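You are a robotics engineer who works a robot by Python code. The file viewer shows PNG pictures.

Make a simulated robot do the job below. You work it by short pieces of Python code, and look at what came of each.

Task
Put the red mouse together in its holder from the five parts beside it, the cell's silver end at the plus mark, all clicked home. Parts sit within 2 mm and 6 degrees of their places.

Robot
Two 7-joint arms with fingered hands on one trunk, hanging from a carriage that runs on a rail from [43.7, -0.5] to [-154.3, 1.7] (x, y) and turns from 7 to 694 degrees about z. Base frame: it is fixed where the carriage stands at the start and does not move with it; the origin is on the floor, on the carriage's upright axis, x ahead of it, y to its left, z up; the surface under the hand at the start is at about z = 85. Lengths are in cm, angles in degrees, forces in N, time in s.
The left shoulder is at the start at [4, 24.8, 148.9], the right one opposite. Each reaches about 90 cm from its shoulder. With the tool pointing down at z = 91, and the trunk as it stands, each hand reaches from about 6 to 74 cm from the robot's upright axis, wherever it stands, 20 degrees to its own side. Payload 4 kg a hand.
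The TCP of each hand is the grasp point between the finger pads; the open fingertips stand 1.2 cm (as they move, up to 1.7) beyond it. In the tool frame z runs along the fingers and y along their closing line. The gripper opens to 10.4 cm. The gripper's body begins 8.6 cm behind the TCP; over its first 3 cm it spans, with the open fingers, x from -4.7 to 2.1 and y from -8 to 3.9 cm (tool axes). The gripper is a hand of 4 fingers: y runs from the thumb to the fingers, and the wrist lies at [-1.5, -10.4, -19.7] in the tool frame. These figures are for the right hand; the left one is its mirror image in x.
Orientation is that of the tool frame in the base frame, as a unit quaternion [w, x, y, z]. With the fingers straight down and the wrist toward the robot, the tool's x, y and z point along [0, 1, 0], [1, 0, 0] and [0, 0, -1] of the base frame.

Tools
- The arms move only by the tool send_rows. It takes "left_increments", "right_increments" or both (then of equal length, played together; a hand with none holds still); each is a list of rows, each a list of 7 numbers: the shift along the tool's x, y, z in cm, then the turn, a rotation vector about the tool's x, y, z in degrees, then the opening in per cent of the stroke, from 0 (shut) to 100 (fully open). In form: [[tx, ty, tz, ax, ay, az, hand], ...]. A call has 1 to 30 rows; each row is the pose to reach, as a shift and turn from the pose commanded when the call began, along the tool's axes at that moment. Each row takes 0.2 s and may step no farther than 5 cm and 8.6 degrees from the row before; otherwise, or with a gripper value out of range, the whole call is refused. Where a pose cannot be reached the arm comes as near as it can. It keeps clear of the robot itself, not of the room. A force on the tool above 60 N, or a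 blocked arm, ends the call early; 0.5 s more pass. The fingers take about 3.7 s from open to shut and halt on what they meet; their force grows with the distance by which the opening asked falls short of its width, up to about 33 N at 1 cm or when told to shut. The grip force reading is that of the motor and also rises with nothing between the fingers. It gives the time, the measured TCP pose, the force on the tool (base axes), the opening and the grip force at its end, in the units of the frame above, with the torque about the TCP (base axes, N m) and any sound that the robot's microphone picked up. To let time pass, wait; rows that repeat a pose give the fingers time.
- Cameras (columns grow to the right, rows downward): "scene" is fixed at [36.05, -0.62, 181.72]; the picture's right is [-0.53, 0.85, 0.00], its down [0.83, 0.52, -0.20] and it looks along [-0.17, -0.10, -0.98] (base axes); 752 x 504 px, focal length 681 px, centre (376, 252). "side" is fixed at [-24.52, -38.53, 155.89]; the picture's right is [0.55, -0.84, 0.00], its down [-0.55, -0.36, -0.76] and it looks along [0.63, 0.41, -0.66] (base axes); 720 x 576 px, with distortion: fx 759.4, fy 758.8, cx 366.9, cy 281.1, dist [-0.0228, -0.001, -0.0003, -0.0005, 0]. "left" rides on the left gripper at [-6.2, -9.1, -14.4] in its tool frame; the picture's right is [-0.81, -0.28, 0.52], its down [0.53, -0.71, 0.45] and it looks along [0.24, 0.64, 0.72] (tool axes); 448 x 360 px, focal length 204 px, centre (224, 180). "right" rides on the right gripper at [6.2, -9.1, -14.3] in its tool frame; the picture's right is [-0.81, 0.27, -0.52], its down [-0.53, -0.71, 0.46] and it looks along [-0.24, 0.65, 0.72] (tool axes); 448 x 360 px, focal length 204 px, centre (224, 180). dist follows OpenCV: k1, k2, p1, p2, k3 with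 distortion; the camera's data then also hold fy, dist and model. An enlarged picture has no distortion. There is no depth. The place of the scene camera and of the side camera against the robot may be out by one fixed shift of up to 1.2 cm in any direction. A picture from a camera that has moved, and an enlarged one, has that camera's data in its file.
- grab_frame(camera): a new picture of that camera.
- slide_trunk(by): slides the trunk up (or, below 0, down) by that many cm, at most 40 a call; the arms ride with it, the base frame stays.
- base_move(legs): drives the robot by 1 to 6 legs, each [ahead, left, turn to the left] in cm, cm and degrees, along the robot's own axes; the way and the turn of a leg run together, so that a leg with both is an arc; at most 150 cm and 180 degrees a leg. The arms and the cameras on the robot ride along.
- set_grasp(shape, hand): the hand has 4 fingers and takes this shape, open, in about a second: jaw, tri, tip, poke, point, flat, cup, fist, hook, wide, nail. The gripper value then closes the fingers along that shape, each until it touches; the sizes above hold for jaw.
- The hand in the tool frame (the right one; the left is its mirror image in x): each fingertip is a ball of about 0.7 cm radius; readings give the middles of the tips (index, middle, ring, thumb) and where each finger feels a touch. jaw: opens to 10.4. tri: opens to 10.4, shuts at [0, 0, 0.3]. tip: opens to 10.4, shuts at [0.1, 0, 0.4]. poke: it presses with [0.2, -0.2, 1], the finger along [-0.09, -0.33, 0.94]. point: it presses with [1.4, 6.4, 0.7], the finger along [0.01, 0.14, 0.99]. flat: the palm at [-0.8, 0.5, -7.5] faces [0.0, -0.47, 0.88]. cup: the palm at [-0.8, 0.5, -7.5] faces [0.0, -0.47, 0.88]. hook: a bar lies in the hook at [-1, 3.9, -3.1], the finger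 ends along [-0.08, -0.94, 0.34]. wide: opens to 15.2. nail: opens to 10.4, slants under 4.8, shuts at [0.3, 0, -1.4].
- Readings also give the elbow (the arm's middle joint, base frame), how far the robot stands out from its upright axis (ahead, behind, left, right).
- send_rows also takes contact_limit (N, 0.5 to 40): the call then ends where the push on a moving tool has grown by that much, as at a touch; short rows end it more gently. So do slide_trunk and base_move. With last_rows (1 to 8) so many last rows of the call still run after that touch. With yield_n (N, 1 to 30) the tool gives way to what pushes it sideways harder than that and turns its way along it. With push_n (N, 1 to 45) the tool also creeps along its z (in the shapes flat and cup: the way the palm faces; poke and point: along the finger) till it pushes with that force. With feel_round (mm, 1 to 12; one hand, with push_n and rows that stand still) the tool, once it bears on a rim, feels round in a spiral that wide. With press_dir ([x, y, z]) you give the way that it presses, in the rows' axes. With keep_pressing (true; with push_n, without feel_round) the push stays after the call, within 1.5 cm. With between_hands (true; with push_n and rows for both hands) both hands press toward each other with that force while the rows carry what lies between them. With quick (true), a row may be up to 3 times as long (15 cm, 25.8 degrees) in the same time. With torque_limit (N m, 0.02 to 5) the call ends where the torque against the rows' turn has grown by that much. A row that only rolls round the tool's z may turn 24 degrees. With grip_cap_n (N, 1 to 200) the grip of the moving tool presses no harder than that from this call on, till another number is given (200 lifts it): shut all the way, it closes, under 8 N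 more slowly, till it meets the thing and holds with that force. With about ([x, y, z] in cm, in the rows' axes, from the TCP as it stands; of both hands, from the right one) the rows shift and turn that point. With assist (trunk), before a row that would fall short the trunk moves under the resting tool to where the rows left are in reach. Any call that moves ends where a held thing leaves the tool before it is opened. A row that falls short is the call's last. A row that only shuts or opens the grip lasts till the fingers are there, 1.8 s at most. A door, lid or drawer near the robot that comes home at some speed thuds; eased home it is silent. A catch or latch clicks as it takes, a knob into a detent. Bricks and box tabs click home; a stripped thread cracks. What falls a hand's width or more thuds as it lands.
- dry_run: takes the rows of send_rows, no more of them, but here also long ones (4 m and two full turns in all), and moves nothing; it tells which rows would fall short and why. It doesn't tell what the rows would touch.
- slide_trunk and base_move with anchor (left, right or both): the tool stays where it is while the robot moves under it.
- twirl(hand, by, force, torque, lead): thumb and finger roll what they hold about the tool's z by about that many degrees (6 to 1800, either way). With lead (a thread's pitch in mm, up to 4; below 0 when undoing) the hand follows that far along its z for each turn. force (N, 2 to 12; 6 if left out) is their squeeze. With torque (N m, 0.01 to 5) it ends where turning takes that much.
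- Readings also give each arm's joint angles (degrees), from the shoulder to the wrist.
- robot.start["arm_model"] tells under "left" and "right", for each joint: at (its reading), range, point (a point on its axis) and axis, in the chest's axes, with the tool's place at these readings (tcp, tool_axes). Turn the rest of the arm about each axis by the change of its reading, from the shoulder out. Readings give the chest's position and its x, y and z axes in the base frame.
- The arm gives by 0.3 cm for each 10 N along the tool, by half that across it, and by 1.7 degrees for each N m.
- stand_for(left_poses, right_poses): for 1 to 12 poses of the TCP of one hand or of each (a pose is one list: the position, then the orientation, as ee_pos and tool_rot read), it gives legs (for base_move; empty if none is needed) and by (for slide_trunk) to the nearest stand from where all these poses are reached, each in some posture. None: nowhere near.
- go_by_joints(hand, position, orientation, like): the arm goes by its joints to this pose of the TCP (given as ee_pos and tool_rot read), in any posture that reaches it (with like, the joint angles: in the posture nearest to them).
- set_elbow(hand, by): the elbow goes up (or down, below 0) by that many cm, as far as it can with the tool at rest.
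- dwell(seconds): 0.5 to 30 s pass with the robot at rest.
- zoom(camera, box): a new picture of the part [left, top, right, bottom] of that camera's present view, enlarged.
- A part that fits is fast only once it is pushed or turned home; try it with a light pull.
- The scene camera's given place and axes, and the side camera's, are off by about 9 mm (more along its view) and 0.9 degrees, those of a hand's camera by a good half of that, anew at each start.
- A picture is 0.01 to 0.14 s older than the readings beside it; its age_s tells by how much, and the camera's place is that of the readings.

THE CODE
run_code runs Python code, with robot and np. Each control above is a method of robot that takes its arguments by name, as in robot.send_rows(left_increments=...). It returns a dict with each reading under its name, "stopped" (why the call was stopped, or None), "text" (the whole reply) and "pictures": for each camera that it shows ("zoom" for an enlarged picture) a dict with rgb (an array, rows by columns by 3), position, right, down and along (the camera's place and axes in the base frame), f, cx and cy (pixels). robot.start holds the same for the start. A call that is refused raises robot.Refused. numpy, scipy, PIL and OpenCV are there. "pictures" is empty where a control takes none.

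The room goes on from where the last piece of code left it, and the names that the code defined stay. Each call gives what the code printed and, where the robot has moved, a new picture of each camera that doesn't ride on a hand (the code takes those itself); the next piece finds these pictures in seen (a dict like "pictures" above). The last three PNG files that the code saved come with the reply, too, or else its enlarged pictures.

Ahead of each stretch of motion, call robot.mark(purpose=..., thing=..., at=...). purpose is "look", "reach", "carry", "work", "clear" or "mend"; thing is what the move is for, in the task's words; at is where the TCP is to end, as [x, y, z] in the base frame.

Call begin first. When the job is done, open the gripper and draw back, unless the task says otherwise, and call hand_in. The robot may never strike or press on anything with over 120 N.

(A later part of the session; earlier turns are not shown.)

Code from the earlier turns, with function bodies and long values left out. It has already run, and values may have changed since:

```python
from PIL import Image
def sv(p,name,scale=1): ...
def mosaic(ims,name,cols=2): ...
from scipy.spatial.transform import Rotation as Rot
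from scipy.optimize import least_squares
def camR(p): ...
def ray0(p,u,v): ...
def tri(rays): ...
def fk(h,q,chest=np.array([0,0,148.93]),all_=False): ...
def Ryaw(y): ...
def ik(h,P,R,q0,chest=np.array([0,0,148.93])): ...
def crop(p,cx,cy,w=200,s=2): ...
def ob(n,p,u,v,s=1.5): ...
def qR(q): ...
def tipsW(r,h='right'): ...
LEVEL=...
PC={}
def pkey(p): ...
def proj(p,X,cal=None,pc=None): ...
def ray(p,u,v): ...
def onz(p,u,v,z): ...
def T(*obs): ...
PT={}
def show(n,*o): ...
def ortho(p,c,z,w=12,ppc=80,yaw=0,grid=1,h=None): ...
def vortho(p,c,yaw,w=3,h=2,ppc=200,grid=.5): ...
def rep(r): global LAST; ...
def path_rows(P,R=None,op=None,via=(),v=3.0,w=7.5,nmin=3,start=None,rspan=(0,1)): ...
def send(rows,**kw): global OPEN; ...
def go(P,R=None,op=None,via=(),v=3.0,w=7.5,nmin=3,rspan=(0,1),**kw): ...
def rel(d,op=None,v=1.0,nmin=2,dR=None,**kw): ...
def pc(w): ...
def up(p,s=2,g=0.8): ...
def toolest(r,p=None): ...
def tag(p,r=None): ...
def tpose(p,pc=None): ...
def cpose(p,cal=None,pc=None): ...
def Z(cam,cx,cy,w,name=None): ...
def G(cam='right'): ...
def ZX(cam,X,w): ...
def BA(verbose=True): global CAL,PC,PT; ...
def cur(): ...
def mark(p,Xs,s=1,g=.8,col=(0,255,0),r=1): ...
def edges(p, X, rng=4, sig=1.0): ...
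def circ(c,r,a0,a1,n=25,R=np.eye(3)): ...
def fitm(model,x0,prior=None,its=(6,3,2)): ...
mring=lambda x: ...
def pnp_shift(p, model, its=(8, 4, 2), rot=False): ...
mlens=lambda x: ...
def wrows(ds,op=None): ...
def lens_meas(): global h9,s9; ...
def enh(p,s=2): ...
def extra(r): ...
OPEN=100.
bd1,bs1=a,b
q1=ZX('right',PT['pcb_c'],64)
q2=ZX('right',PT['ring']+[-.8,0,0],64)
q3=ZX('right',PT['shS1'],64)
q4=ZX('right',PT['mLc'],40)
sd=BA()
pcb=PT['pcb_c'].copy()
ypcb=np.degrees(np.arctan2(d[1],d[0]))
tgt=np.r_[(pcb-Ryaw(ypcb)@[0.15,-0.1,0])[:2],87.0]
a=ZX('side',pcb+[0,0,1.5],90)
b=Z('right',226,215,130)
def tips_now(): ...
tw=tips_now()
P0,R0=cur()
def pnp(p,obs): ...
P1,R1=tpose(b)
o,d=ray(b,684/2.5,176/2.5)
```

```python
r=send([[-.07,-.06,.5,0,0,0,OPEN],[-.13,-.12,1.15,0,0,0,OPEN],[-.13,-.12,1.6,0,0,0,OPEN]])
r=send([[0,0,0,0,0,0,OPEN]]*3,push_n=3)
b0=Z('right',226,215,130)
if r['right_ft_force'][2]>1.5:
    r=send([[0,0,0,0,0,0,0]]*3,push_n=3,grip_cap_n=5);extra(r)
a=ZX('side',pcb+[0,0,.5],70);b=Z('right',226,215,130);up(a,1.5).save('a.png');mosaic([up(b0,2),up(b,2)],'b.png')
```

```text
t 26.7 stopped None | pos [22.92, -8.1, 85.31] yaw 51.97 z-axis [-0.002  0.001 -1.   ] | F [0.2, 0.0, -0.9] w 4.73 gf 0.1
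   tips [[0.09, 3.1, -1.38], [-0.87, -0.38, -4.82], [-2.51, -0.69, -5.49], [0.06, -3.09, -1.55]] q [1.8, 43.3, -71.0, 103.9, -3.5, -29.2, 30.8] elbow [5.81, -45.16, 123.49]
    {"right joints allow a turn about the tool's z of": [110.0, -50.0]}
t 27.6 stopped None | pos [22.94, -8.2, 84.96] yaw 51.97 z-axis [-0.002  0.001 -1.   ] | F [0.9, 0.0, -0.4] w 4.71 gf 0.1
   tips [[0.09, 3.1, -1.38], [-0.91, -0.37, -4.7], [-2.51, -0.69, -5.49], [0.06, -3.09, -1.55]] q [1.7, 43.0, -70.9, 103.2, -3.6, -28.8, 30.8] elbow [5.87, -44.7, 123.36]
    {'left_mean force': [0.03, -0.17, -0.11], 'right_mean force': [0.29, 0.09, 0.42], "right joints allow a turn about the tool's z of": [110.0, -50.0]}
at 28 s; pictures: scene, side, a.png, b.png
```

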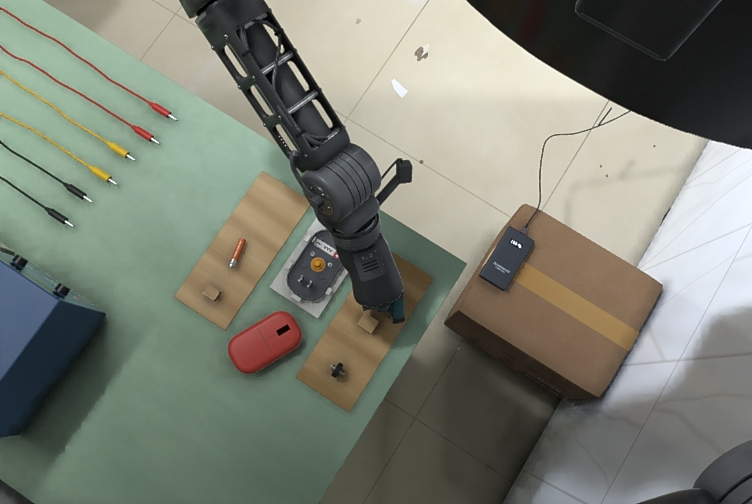

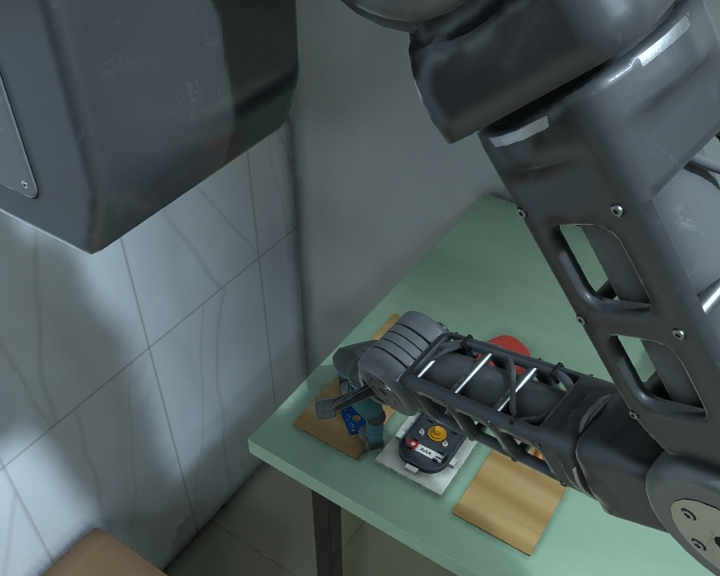

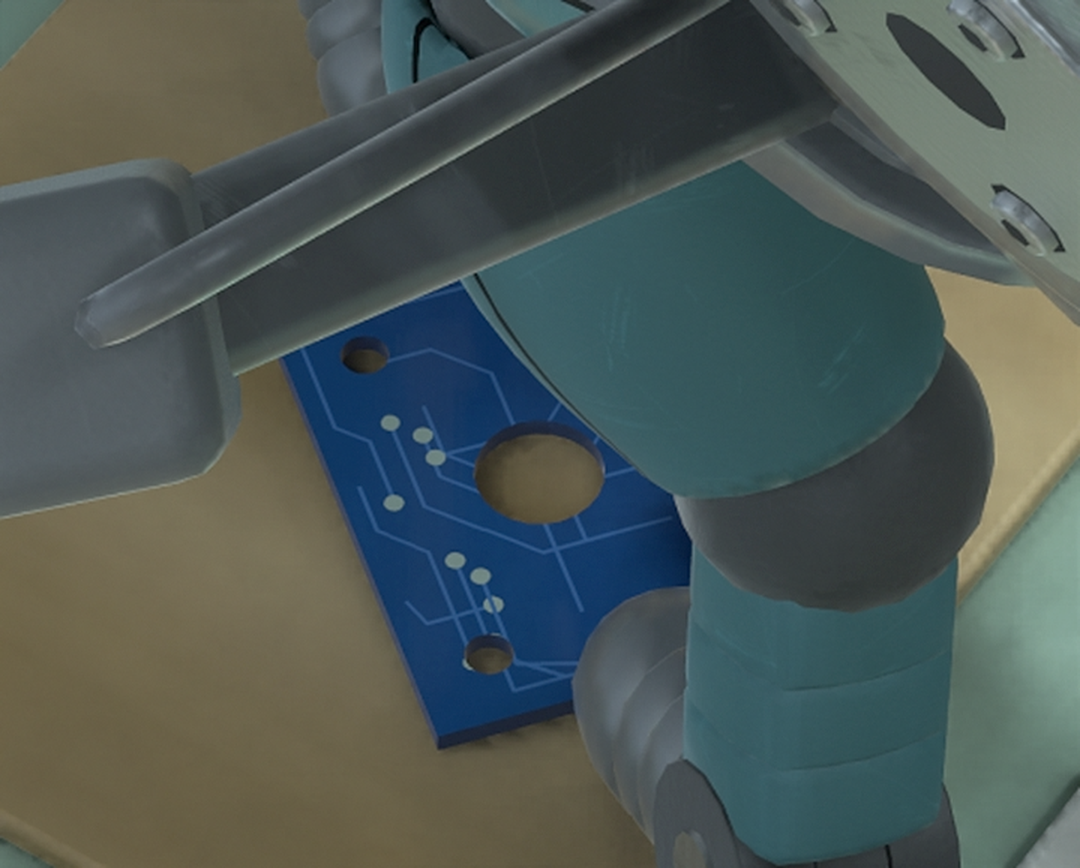

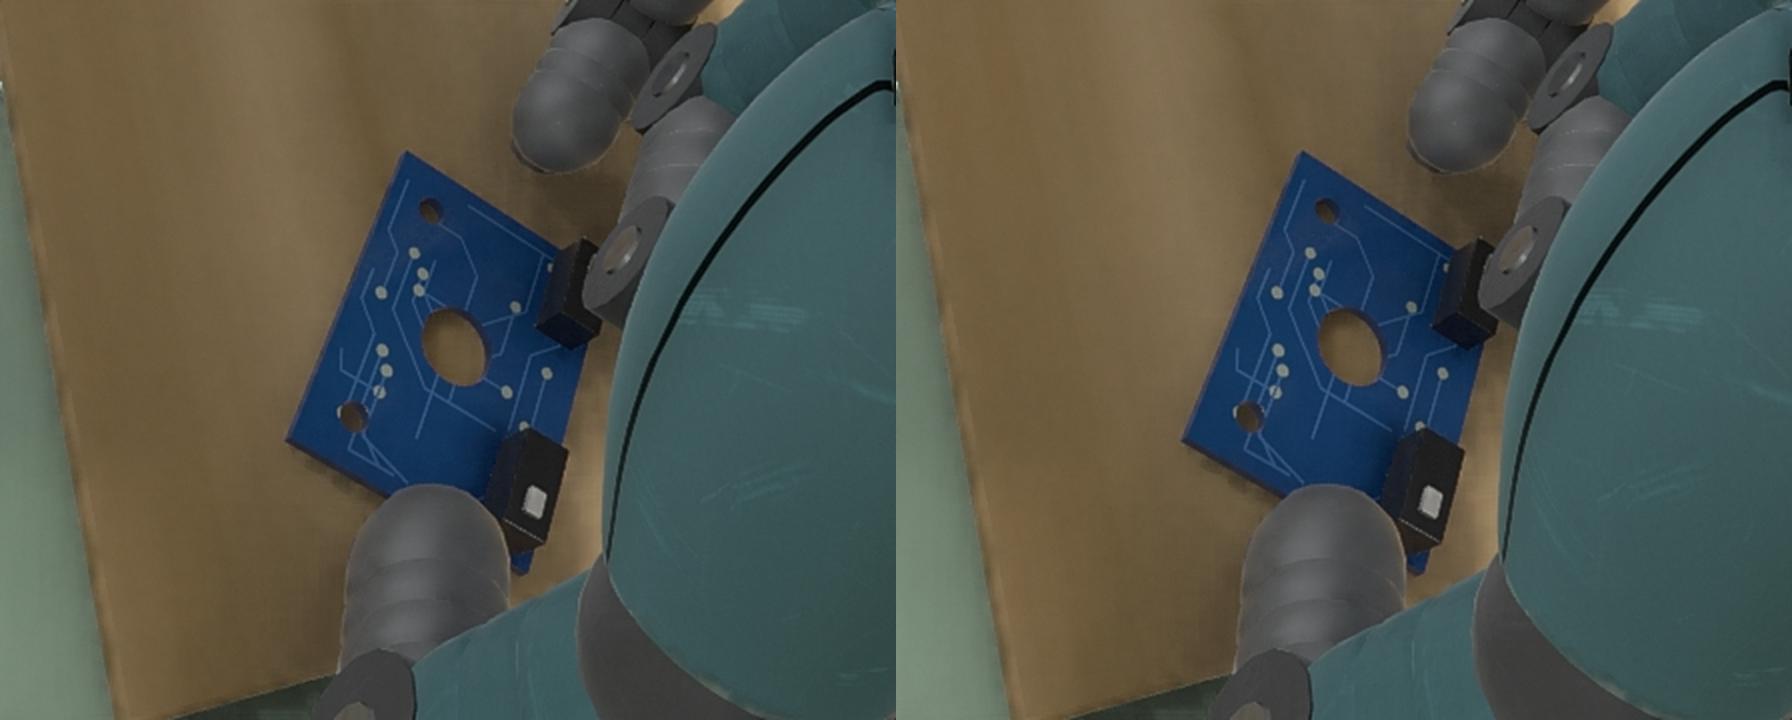

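```python
pnp(b,[(b,PT[n],u/2,v/2) for n,u,v in [('pcb_h1',353.5,416.5),('pcb_h2',431.5,211.5),('pcb_c',457,346),('pcb_k1',290,438),('pcb_k2',408,151),('sw1',535,501)]])
P1,R1=tpose(b);e=R1.T@(pcb-P1);print(P1,e)
dx,dy=float(np.clip(e[0]-.14,-.15,.15)),float(np.clip(e[1]-.0,-.15,.15))
r=send([[dx,dy,.1,0,0,0,OPEN]]*4,push_n=3)
b0=Z('right',226,215,130)
if r['right_ft_force'][2]>1.5:
    r=send([[0,0,0,0,0,0,0]]*3,push_n=3,grip_cap_n=5);extra(r)
a=ZX('side',pcb+[0,0,.5],70);b=Z('right',226,215,130);up(a,1.5).save('a.png');mosaic([up(b0,2),up(b,2)],'b.png')
```

```text
pnp [-0.001  0.004  0.007 -0.003  0.005  0.01 ] 0.36
[22.934 -8.088 85.005] [ 0.092 -0.018 -0.33 ]
t 28.6 stopped None | pos [22.99, -8.03, 84.61] yaw 51.97 z-axis [-0.002  0.001 -1.   ] | F [-1.5, -0.9, 5.1] w 4.71 gf 0.2
   tips [[0.09, 3.1, -1.38], [-0.91, -0.37, -4.7], [-2.51, -0.69, -5.49], [0.06, -3.09, -1.55]] q [1.7, 42.6, -70.9, 102.3, -3.7, -28.3, 30.8] elbow [5.76, -44.84, 123.34]
    {'left_mean force': [0.08, 0.4, -0.02], 'right_mean force': [-0.38, -0.4, 1.22], 'right_touch': [[0.48, 2.9, -0.61], None, None, [-0.34, -2.56, -0.55]], "right joints allow a turn about the tool's z of": [110.0, -50.0]}
t 30.6 stopped None | pos [23.06, -8.1, 84.63] yaw 51.97 z-axis [-0.001  0.003 -1.   ] | F [0.5, -1.2, 4.2] w 3.75 gf 4.6
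   tips [[0.19, 2.51, -1.53], [-0.9, -0.42, -5.68], [-2.5, -0.49, -6.25], [0.24, -2.71, -1.52]] q [1.6, 42.5, -70.8, 102.2, -3.8, -28.2, 30.8] elbow [5.89, -44.81, 123.17]
    {'left_mean force': [0.07, -0.06, 0.17], 'right_mean force': [-0.54, -0.21, 3.2], 'right_touch': [[-0.09, 2.11, -0.89], None, None, [-0.19, -2.04, -0.7]], "right joints allow a turn about the tool's z of": [110.0, -50.0]}
['time: 30.6']
at 31 s; pictures: scene, side, a.png, b.png
```

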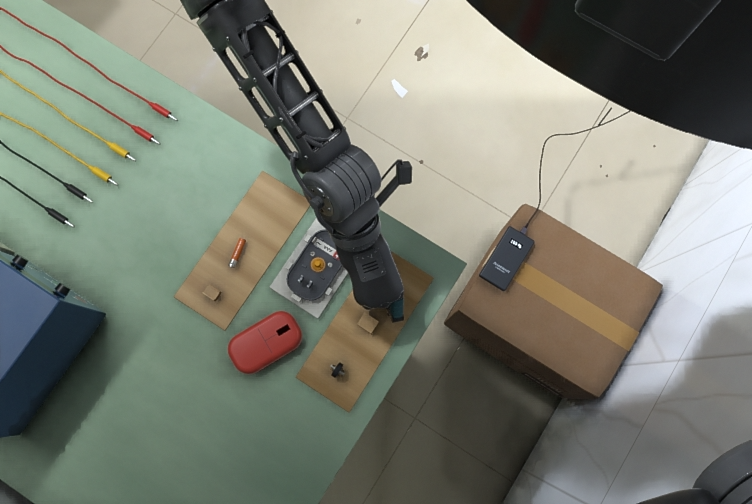

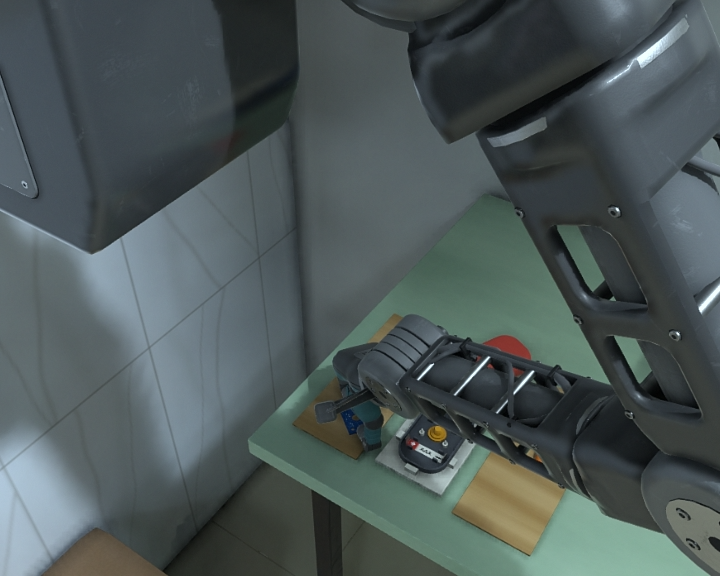

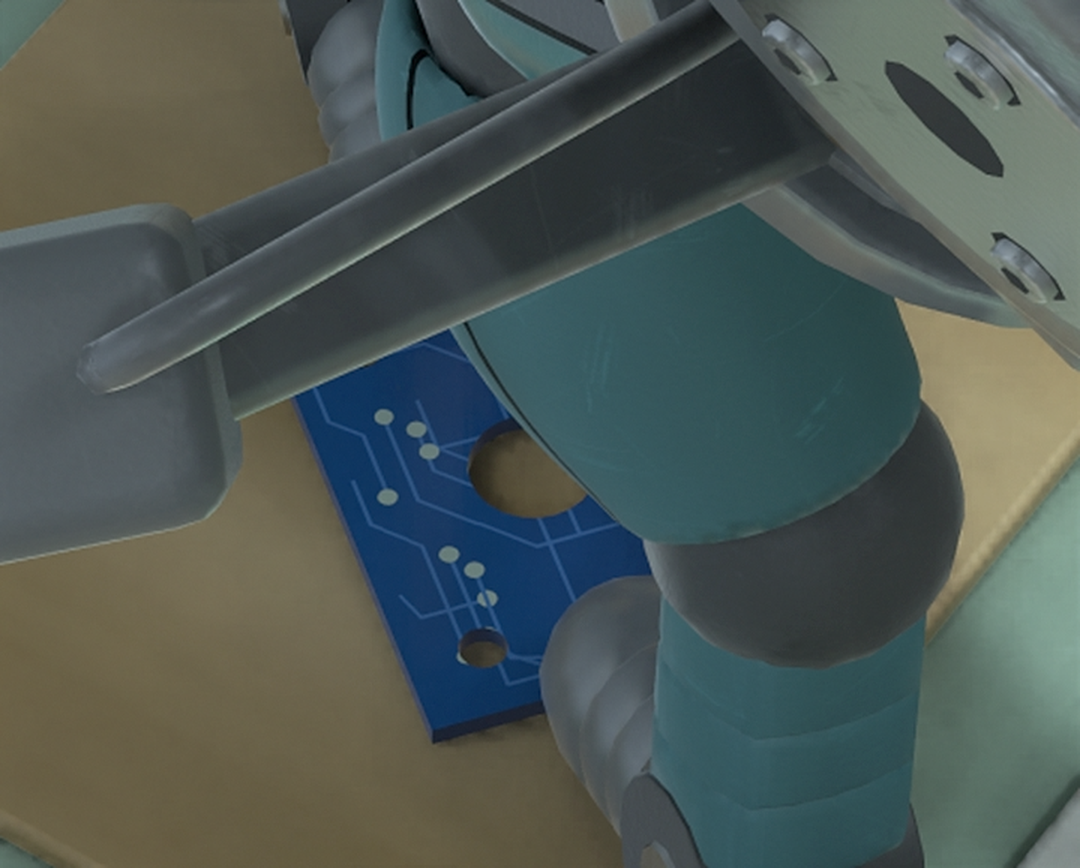

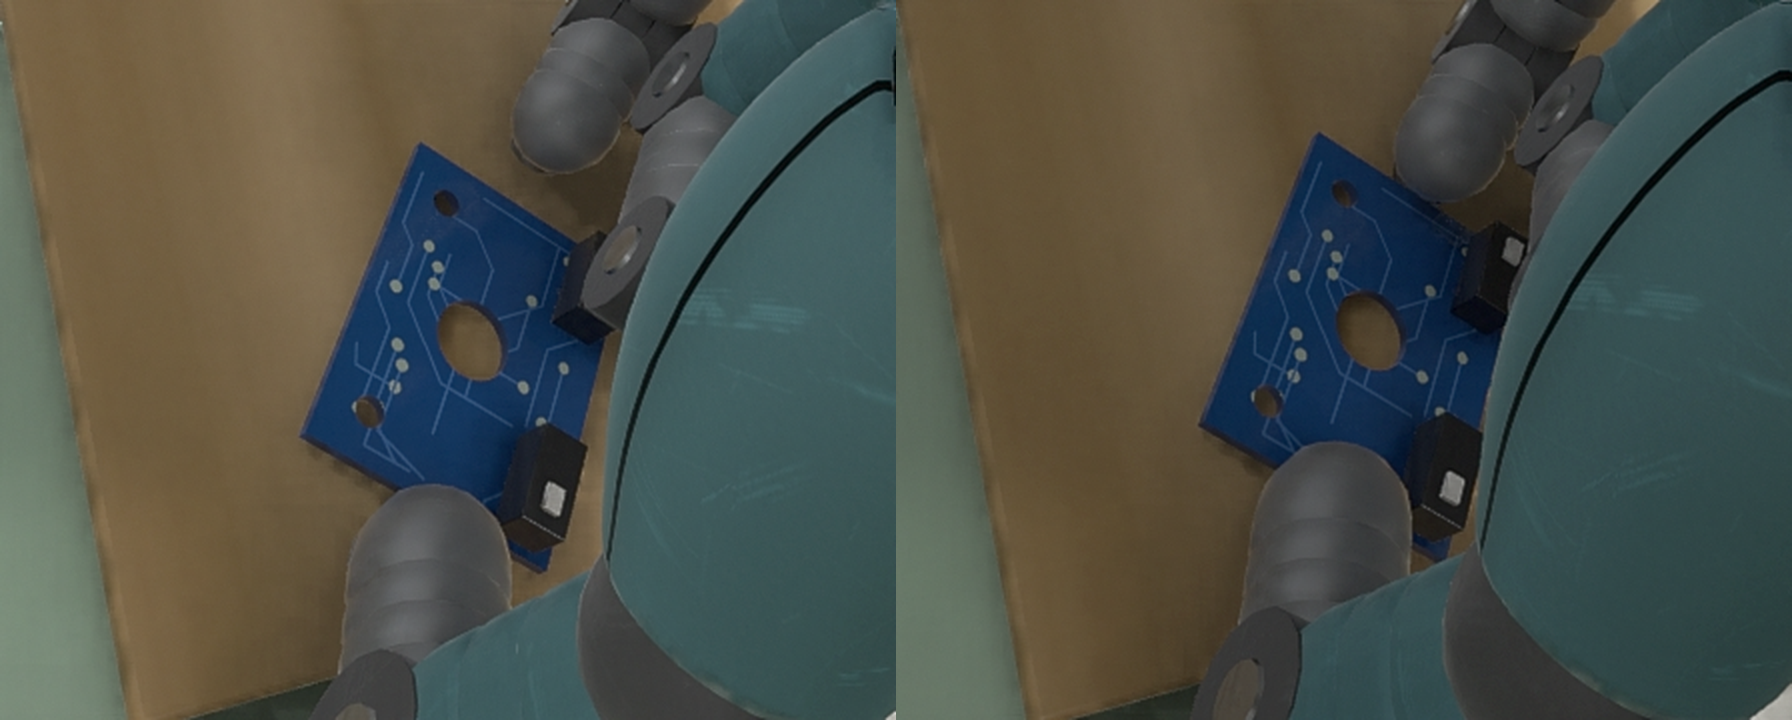

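```python
robot.mark(purpose='carry',thing='circuit board, onto the two posts over the lens',at=[25.6,-17.3,85.8])
r=send([[0,0,-.8*k,0,0,0,0] for k in (1,2,3,4)]);extra(r)
b=Z('right',232,205,90);up(b,2.5).save('a.png')
P1,R1=tpose(b);a=ZX('side',P1+[0,0,.7],70);up(a,1.5).save('b.png')
```

```text
t 31.9 stopped None | pos [22.86, -8.14, 87.74] yaw 51.97 z-axis [-0.002  0.001 -1.   ] | F [0.3, 0.1, -0.1] w 3.72 gf 5.2
   tips [[0.15, 2.52, -1.4], [-0.94, -0.26, -5.72], [-2.52, -0.54, -6.4], [0.24, -2.71, -1.52]] q [1.8, 45.6, -70.6, 109.0, -2.1, -32.2, 30.2] elbow [5.76, -46.2, 124.18]
    {'right_touch': [[-0.26, 2.16, -0.82], None, None, [-0.23, -2.05, -0.69]], "right joints allow a turn about the tool's z of": [120.0, -50.0]}
['time: 31.9']
at 32 s; pictures: scene, side, a.png, b.png
```

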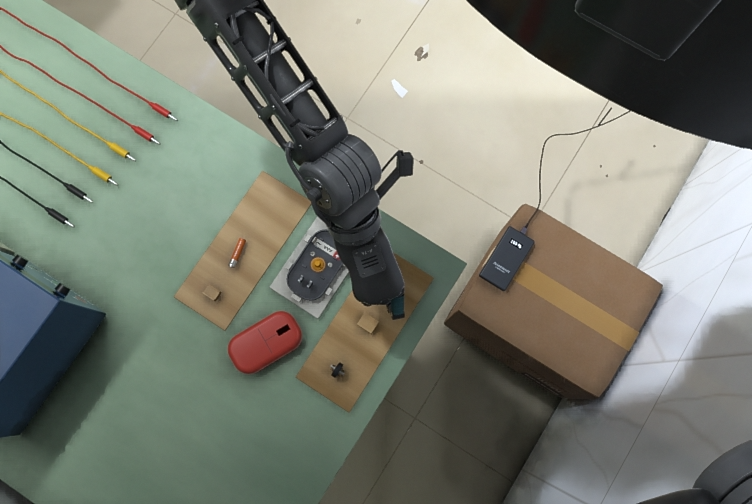

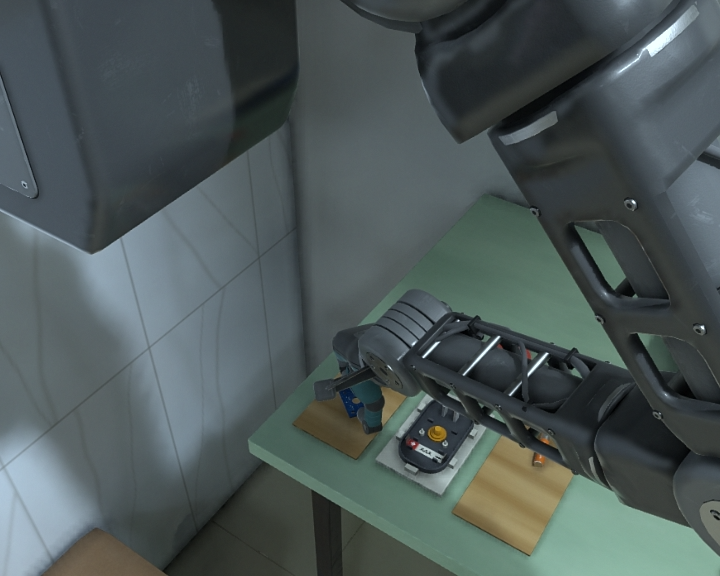

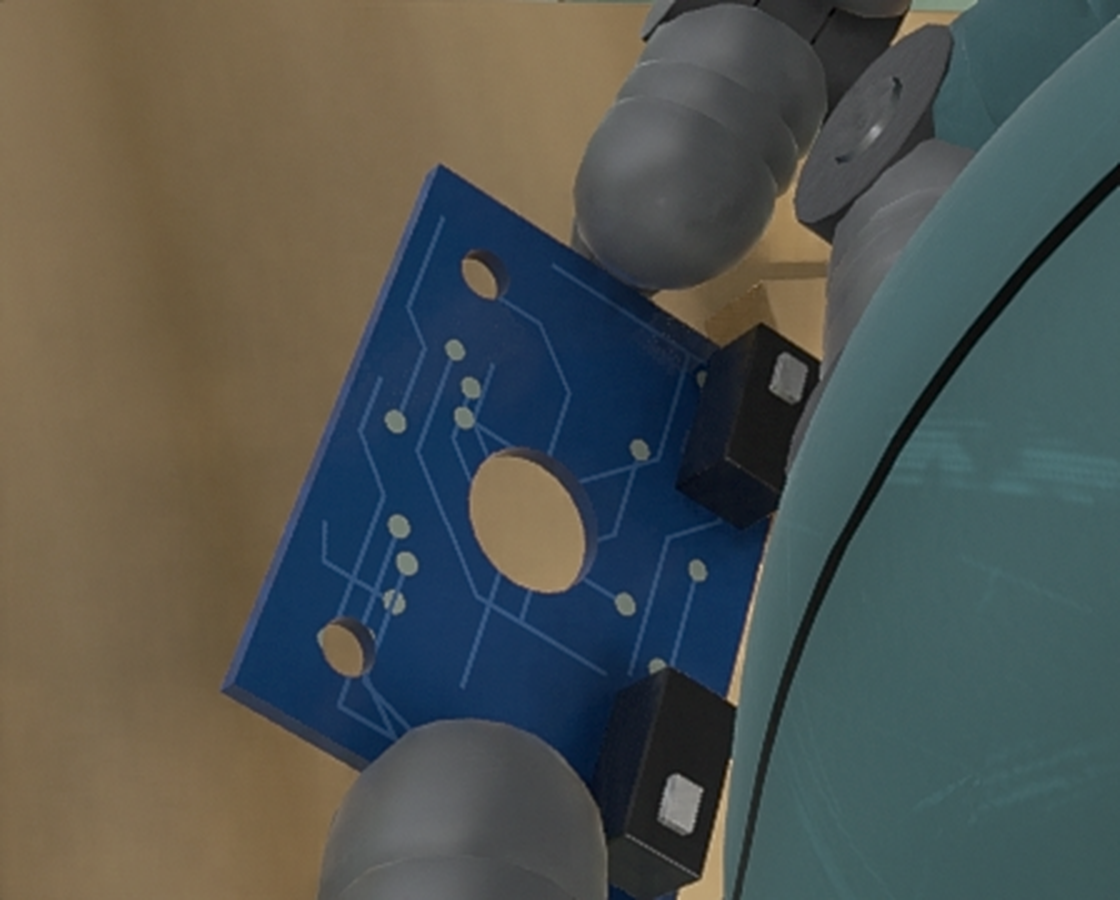

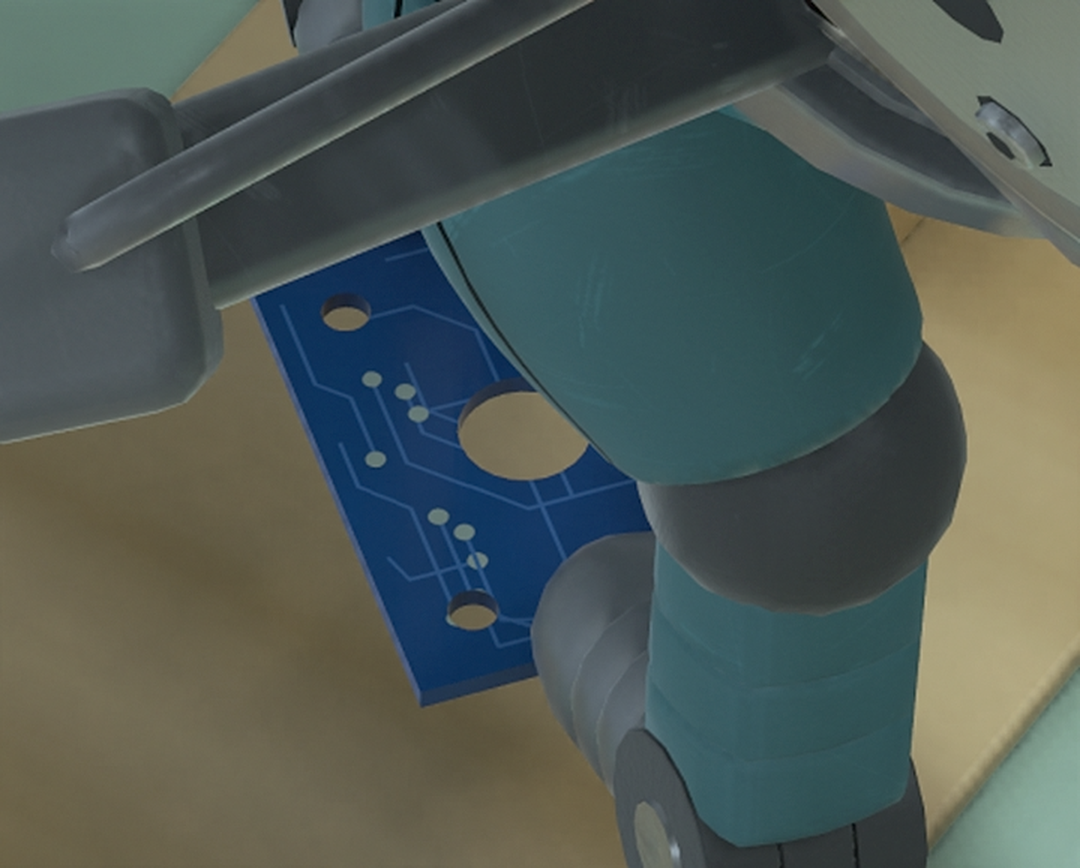

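```python
def Rz(y): return Rot.from_euler('z',y,degrees=True).as_matrix()
def dot(p,u,v,rad):
    im=np.asarray(p['rgb'],float)[...,0]
    for it in range(3):
        yy,xx=np.mgrid[:im.shape[0],:im.shape[1]];m=(xx+.5-u)**2+(yy+.5-v)**2<rad**2
        val=im[m];lo,hi=np.percentile(val,[25,97]);w=np.clip((val-lo)/(hi-lo+1e-6)-.45,0,.35)
        u=(w*(xx[m]+.5)).sum()/w.sum();v=(w*(yy[m]+.5)).sum()/w.sum()
    return u,v
Rp0=Rz(ypcb-90)
dq=[(388,226),(400,259),(392,287),(327,295),(321,390),(326,422),(556,302),(528,444),(600,408)]
PM={i:Rp0.T@(onz(q1,*dot(q1,u/2,v/2,8),pcb[2])-pcb) for i,(u,v) in enumerate(dq)}
for n in ['pcb_h1','pcb_h2','pcb_k1','pcb_k2','pcb_k3','sw1','sw2','pcb_c']: PM[n]=Rp0.T@(PT[n]-pcb)
print(PM)
def fitpose(obs,c0,R0,M):
    def f(x):
        R=Rot.from_rotvec(x[3:],degrees=True).as_matrix()@R0
        return np.concatenate([proj(p,x[:3]+R@M[n])-[u,v] for p,n,u,v in obs])
    s=least_squares(f,np.r_[c0,0,0,0],loss='soft_l1');R=Rot.from_rotvec(s.x[3:],degrees=True).as_matrix()@R0
    print('pose',s.x[:3],'ypr',Rot.from_matrix(R).as_euler('ZYX',degrees=True),'rms',s.fun.std().round(2),'sd',np.sqrt(np.diag(np.linalg.inv(s.jac.T@s.jac)))*s.fun.std());return s.x[:3],R
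oh=[(b,i,*dot(b,u/2.5,v/2.5,7)) for i,(u,v) in enumerate([(456,350),(471,388),(464,418),(395,421),(399,526),(407,563),(640,449),(625,604),(698,570)])]+[(b,n,u/2.5,v/2.5) for n,u,v in [('sw1',684,805),('sw2',791,378),('pcb_h1',348,647),('pcb_h2',485,274)]]
os_=[(a,i,*dot(a,u/1.5,v/1.5,9)) for i,(u,v) in enumerate([(372,379),(405,391),(418,414),(376,459),(438,517),(464,532)])]
c,R=fitpose(oh,P1+[0,0,.8],Rp0,PM);c2,R2=fitpose(oh+os_,c,R,PM)
print(R1.T@(c-P1),R1.T@(c2-P1))
```

```text
{0: array([-0.917,  0.82 ,  0.   ]), 1: array([-0.721,  0.627,  0.   ]), 2: array([-0.695,  0.394,  0.   ]), 3: array([-1.13 ,  0.084,  0.   ]), 4: array([-0.865, -0.583,  0.   ]), 5: array([-0.731, -0.784,  0.   ]), 6: array([0.588, 0.939, 0.   ]), 7: array([ 0.801, -0.191,  0.   ]), 8: array([1.25 , 0.341, 0.   ]), 'pcb_h1': array([-0.903, -1.495, -0.001]), 'pcb_h2': array([-0.898,  1.512,  0.   ]), 'pcb_k1': array([-1.498, -2.099, -0.002]), 'pcb_k2': array([-1.498,  2.107,  0.001]), 'pcb_k3': array([ 1.702, -2.098, -0.001]), 'sw1': array([ 1.2  , -1.652,  0.671]), 'sw2': array([1.201, 1.649, 0.682]), 'pcb_c': array([0., 0., 0.])}
pose [22.81  -8.045 88.523] ypr [-37.901   0.182  -0.372] rms 0.19 sd [0.009 0.003 0.011 0.101 0.105 0.054]
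pose [22.864 -8.027 88.446] ypr [-37.852  -0.484  -0.003] rms 0.47 sd [0.01  0.006 0.014 0.241 0.214 0.117]
[ 0.136 -0.004 -0.799] [ 0.105  0.043 -0.722]
at 32 s; pictures: none, as the robot has not moved
```

```python
cT,RT=R1.T@(c-P1),R1.T@R
d=PT['postP2']-PT['postM2'];yb=np.degrees(np.arctan2(d[1],d[0]))-90;cb=(PT['postP2']+PT['postM2'])/2+Rz(yb)@[.9,0,0];print(yb,cb)
Rt=Rz(yb)@RT.T;Pt=np.r_[cb[:2],87.45]-Rt@cT
P0,R0=cur()
r=go(Pt,Rt,via=[P0+[0,0,.8],Pt+[0,0,2]],v=1.6,w=5)
def findpcb(p,c,R,rad,ids=range(9)):
    return [(p,i,*dot(p,*proj(p,c+R@PM[i]),rad)) for i in ids]
b=Z('right',232,205,90);P1,R1=tpose(b);c,R=fitpose(findpcb(b,P1+R1@cT,R1@RT,7),P1+R1@cT,R1@RT,PM)
a=ZX('side',cb+[0,0,.3],70);bw=Z('right',222,215,150)
Image.fromarray(mark(a,[PT['plus2'],PT['lens2'],PT['postP2'],PT['postM2']]+[c+R@PM[i] for i in range(9)],1.5)).save('a.png');Image.fromarray(mark(bw,[PT['plus2'],PT['lens2'],PT['postP2'],PT['postM2']],2.5)).save('b.png')
```

```text
-0.3736959858004809 [ 25.521 -17.258  86.699]
t 34.1 stopped None | pos [25.86, -17.33, 86.61] yaw 89.66 z-axis [ 0.004  0.01  -1.   ] | F [0.0, 0.4, 0.5] w 3.72 gf 5.0
   tips [[0.15, 2.52, -1.4], [-0.94, -0.26, -5.72], [-2.52, -0.54, -6.4], [0.24, -2.71, -1.52]] q [65.1, 44.4, -139.0, 99.0, 53.8, 2.7, -12.7] elbow [25.19, -45.95, 136.39]
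    {'right_touch': [[-0.32, 2.14, -0.81], None, None, [-0.27, -2.08, -0.75]], "right joints allow a turn about the tool's z of": [0.0, 0.0]}
pose [ 25.697 -17.215  87.42 ] ypr [-0.295 -0.17   0.368] rms 0.04 sd [0.002 0.003 0.005 0.043 0.037 0.02 ]
at 34 s; pictures: scene, side, a.png, b.png
```

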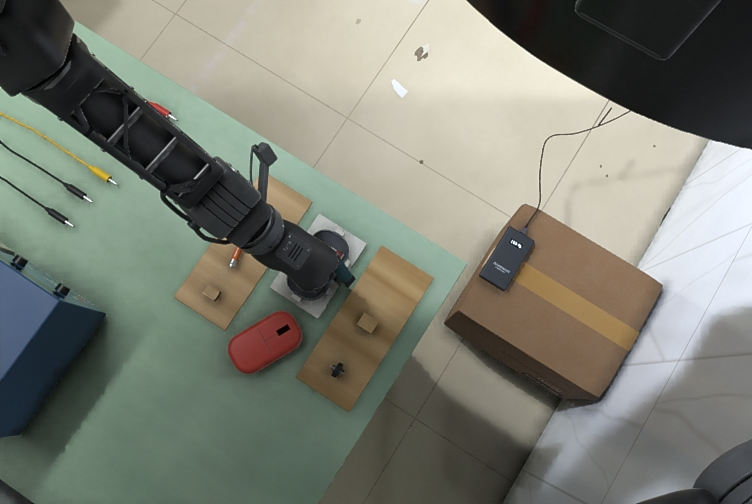

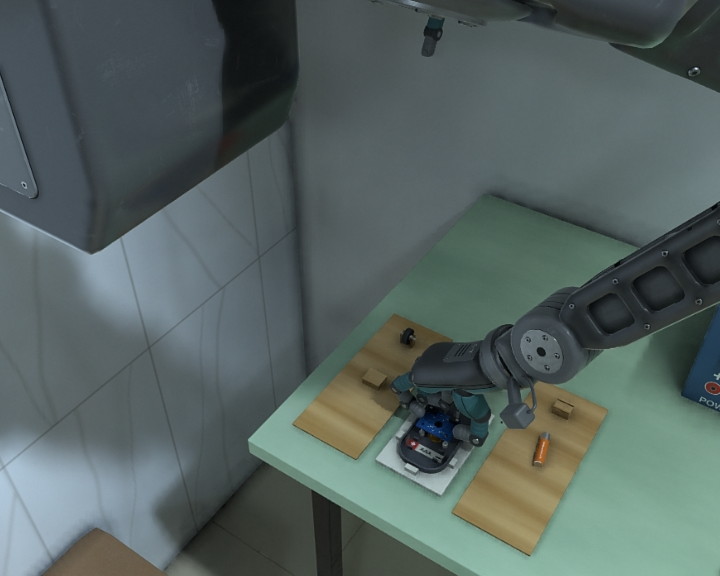

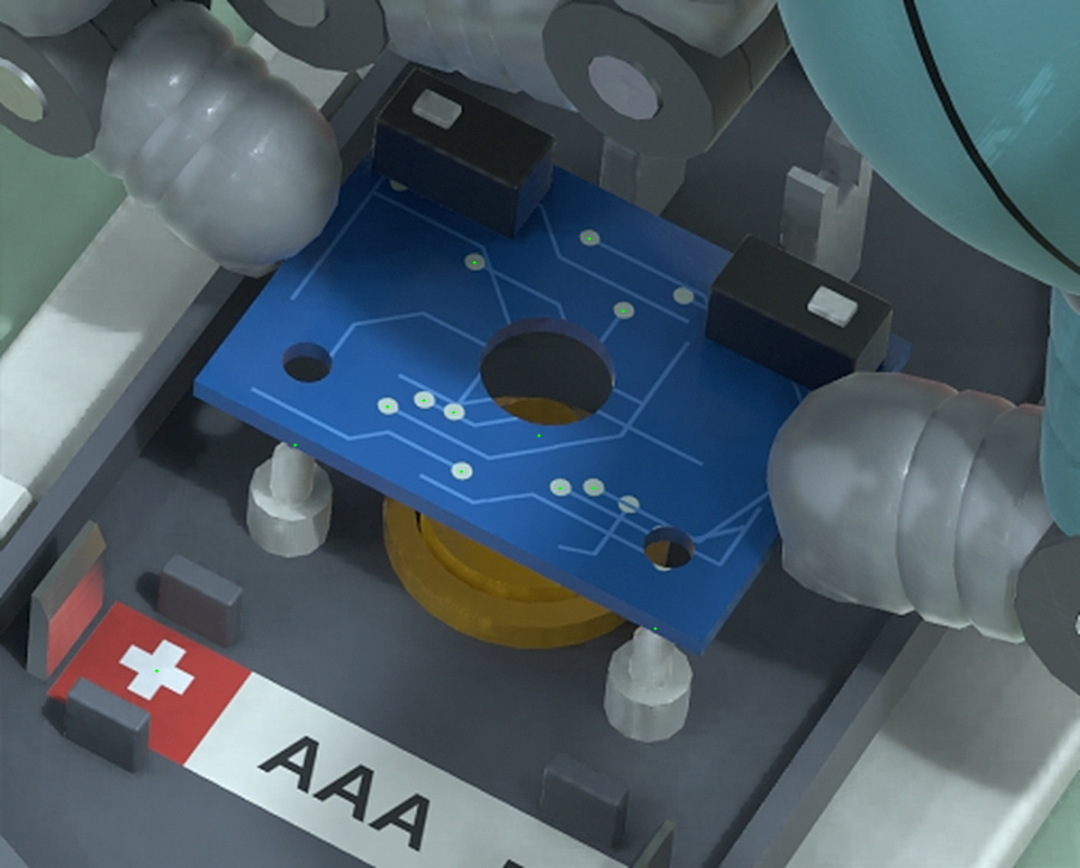

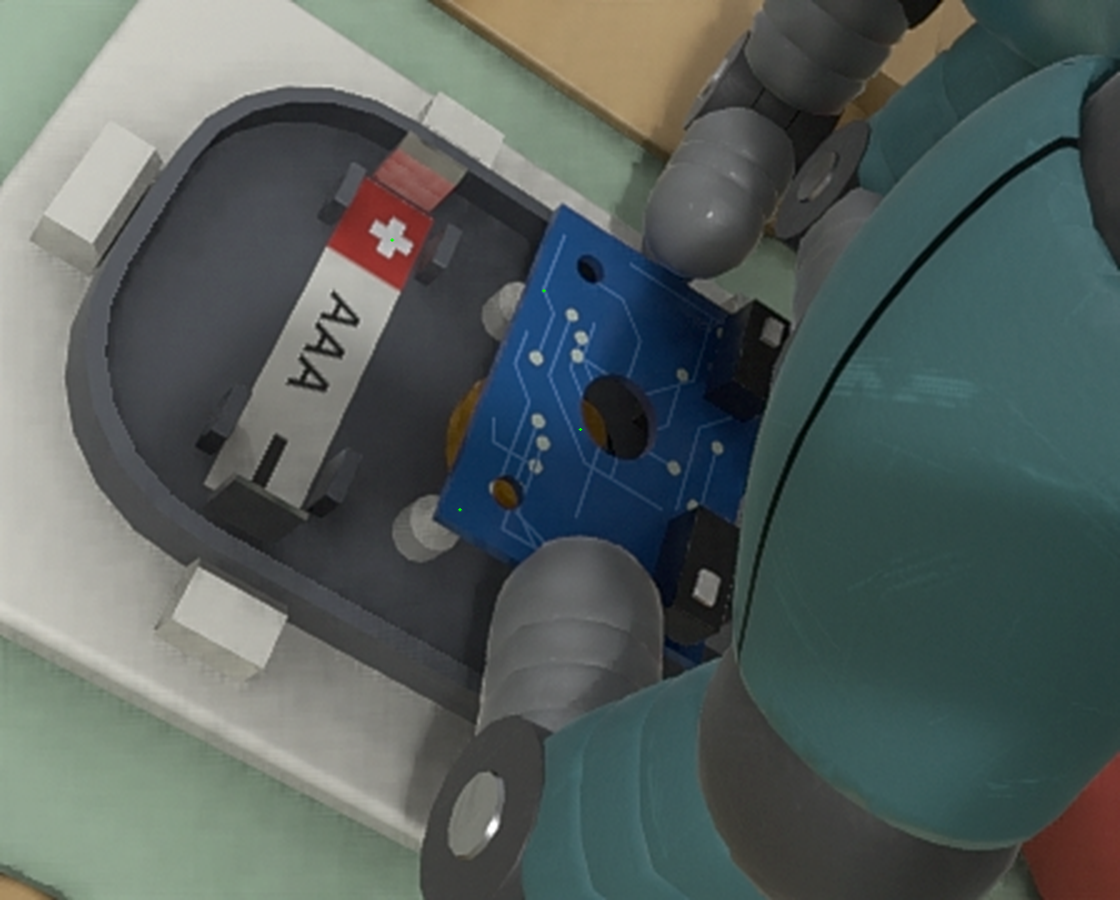

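```python
def pcb_meas():
    global a,b,c,R
    b=Z('right',232,205,90);P1,R1=tpose(b);oh=findpcb(b,P1+R1@cT,R1@RT,7);c,R=fitpose(oh,P1+R1@cT,R1@RT,PM)
    print('in hand',R1.T@(c-P1))
    a=ZX('side',cb+[0,0,.3],70);bw=Z('right',210,215,100)
    def cross(p,X,rad):
        im=np.asarray(p['rgb'],float)[...,1];u,v=proj(p,X)
        for it in range(4):
            yy,xx=np.mgrid[:im.shape[0],:im.shape[1]];m=(xx+.5-u)**2+(yy+.5-v)**2<rad**2
            val=im[m];lo,hi=np.percentile(val,[15,90]);w=(val>(lo+hi)/2)*1.
            u=(w*(xx[m]+.5)).sum()/w.sum();v=(w*(yy[m]+.5)).sum()/w.sum()
        return u,v
    plus_s=onz(a,*cross(a,PT['plus2'],28),PT['plus2'][2]);plus_h=onz(bw,*cross(bw,PT['plus2'],16),PT['plus2'][2])
    ds=np.mean([onz(a,u,v,(c+R@PM[i])[2])-(c+R@PM[i]) for _,i,u,v in findpcb(a,c,R,11,[3,6,7,8])],0)
    print('base moved',plus_s-PT['plus2'],'| err side',c+ds-cb-(plus_s-PT['plus2']),'| err hand',c-cb-(plus_h-PT['plus2']))
    Image.fromarray(mark(a,[PT['plus2'],PT['lens2'],PT['postP2'],PT['postM2']]+[c+R@PM[i] for i in range(9)],1.5)).save('a.png');Image.fromarray(mark(bw,[PT['plus2'],PT['lens2'],PT['postP2'],PT['postM2']],2.5)).save('b.png')
r=send(wrows([[-.1,-.025,-.1],[-.176,-.047,-.22],[-.176,-.047,-.36]]))
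pcb_meas()
```

```text
t 34.9 stopped None | pos [25.54, -17.3, 86.25] yaw 89.66 z-axis [ 0.002  0.008 -1.   ] | F [-0.4, 0.1, -0.7] w 3.72 gf 5.1
   tips [[0.15, 2.52, -1.4], [-0.94, -0.26, -5.72], [-2.52, -0.54, -6.4], [0.24, -2.71, -1.52]] q [64.3, 44.3, -138.8, 98.4, 53.6, 2.9, -12.7] elbow [25.24, -45.99, 136.07]
    {'right_touch': [[-0.3, 2.07, -0.81], None, None, [-0.14, -2.02, -0.67]], "right joints allow a turn about the tool's z of": [0.0, 0.0]}
pose [ 25.438 -17.286  87.02 ] ypr [-0.273 -0.045  0.24 ] rms 0.04 sd [0.002 0.003 0.005 0.043 0.037 0.02 ]
in hand [ 0.126  0.016 -0.78 ]
base moved [0.006 0.002 0.   ] | err side [-0.09  -0.052  0.321] | err hand [-0.07  -0.061  0.321]
at 35 s; pictures: scene, side, a.png, b.png
```

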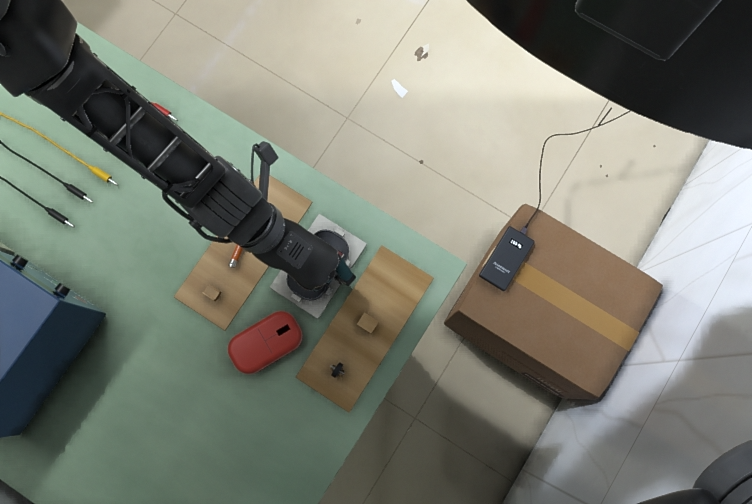

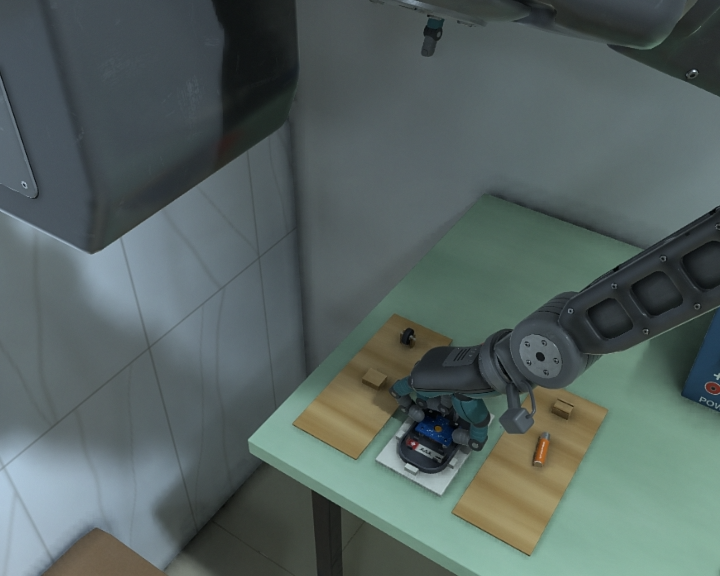

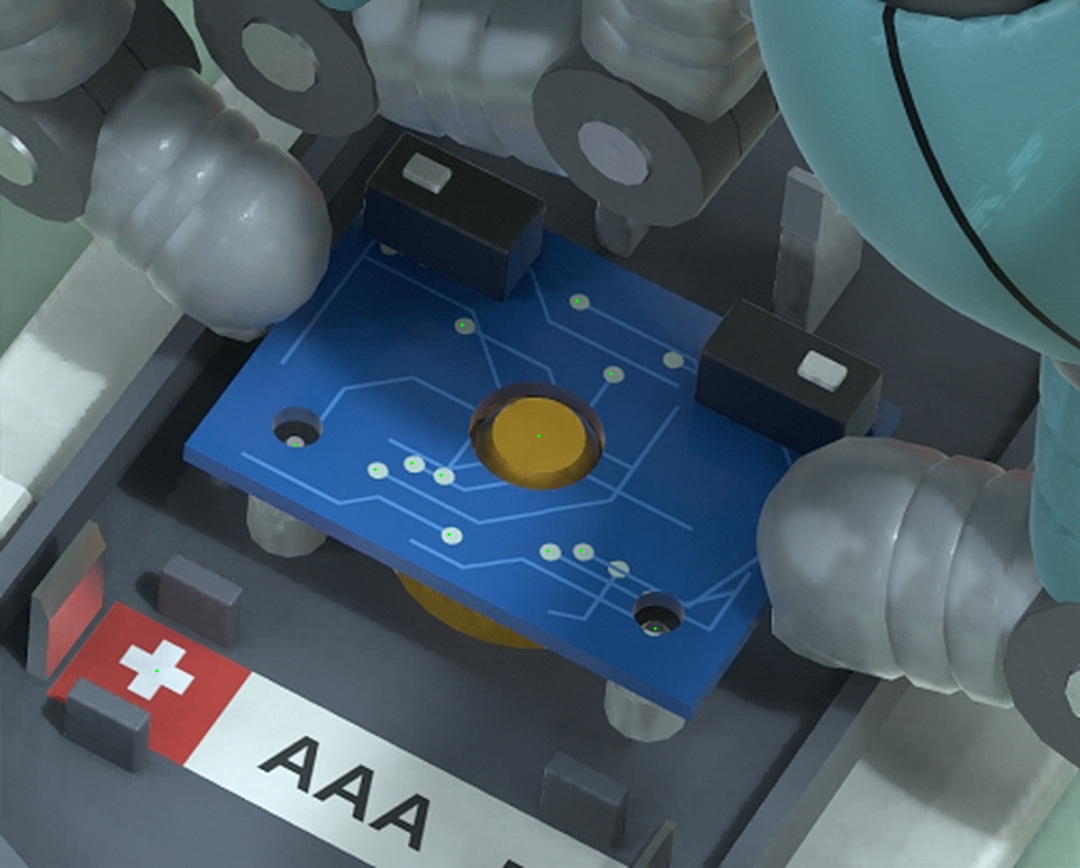

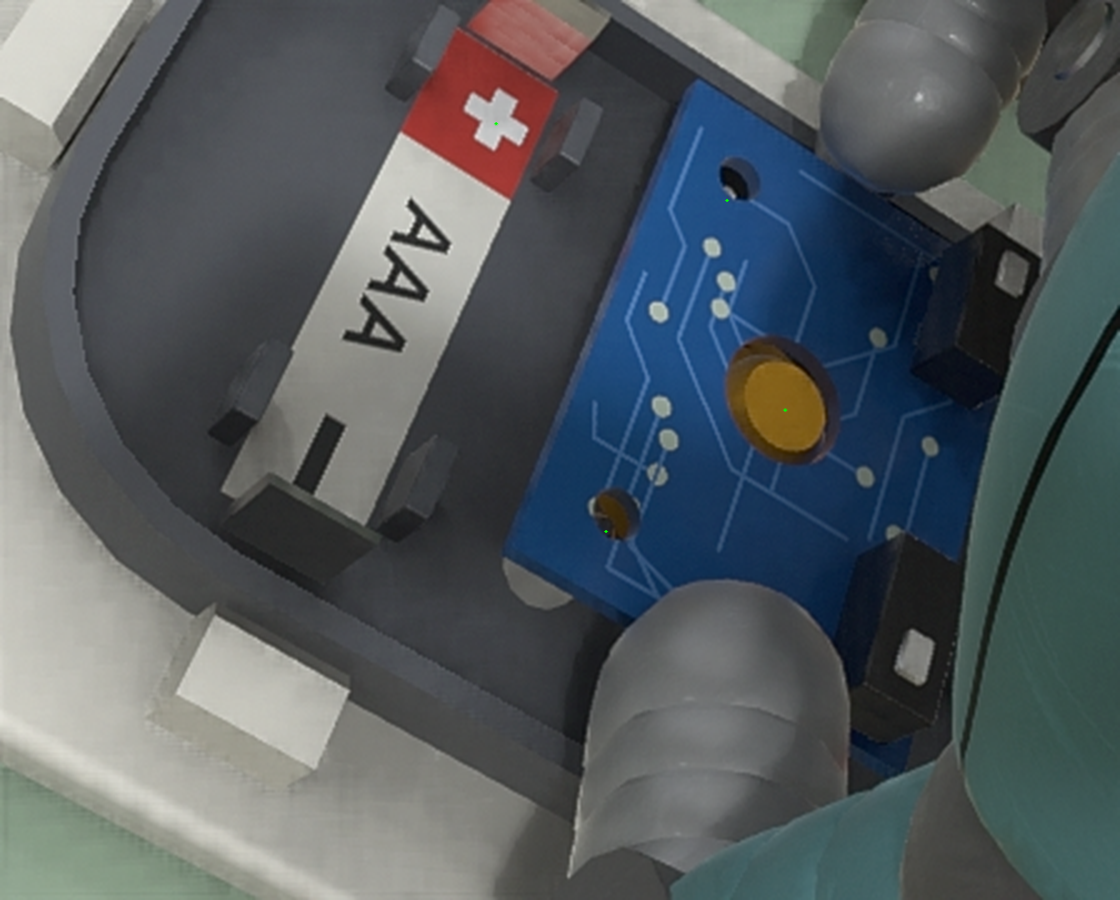

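```python
r=send(wrows([[.06,.04,-z] for z in (.05,.15,.28,.42,.55,.66)]),contact_limit=2.5);extra(r)
pcb_meas()
```

```text
t 36.8 stopped stopped in row 6 (right hand): the force on the tool changed by as much as was asked; the commanded pose now lies on the row's line, as far along as the tool got | pos [25.61, -17.37, 85.73] yaw 89.54 z-axis [ 0.002  0.01  -1.   ] | F [-0.6, -0.5, 0.3] w 3.72 gf 5.0
   tips [[0.15, 2.52, -1.4], [-0.94, -0.26, -5.72], [-2.52, -0.54, -6.4], [0.24, -2.71, -1.52]] q [63.7, 43.5, -138.8, 97.1, 53.6, 3.5, -12.5] elbow [25.25, -45.58, 135.94]
    {'right_touch': [[-0.24, 2.19, -0.76], None, None, [-0.26, -2.33, -0.68]], "right joints allow a turn about the tool's z of": [0.0, 0.0], 'heard': 'snap', 'stopped in row 6 (right hand)': "the force on the tool changed by as much as was asked; the commanded pose now lies on the row's line, as far along as the tool got"}
['time: 36.8', 'heard: snap', "stopped in row 6 (right hand): the force on the tool changed by as much as was asked; the commanded pose now lies on the row's line, as far along as the tool got"]
pose [ 25.505 -17.334  86.435] ypr [-0.638 -0.03   0.413] rms 0.06 sd [0.003 0.005 0.007 0.065 0.056 0.03 ]
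in hand [ 0.14   0.021 -0.761]
base moved [0.071 0.035 0.   ] | err side [-0.08  -0.052 -0.264] | err hand [-0.042 -0.098 -0.264]
at 37 s; pictures: scene, side, a.png, b.png
```

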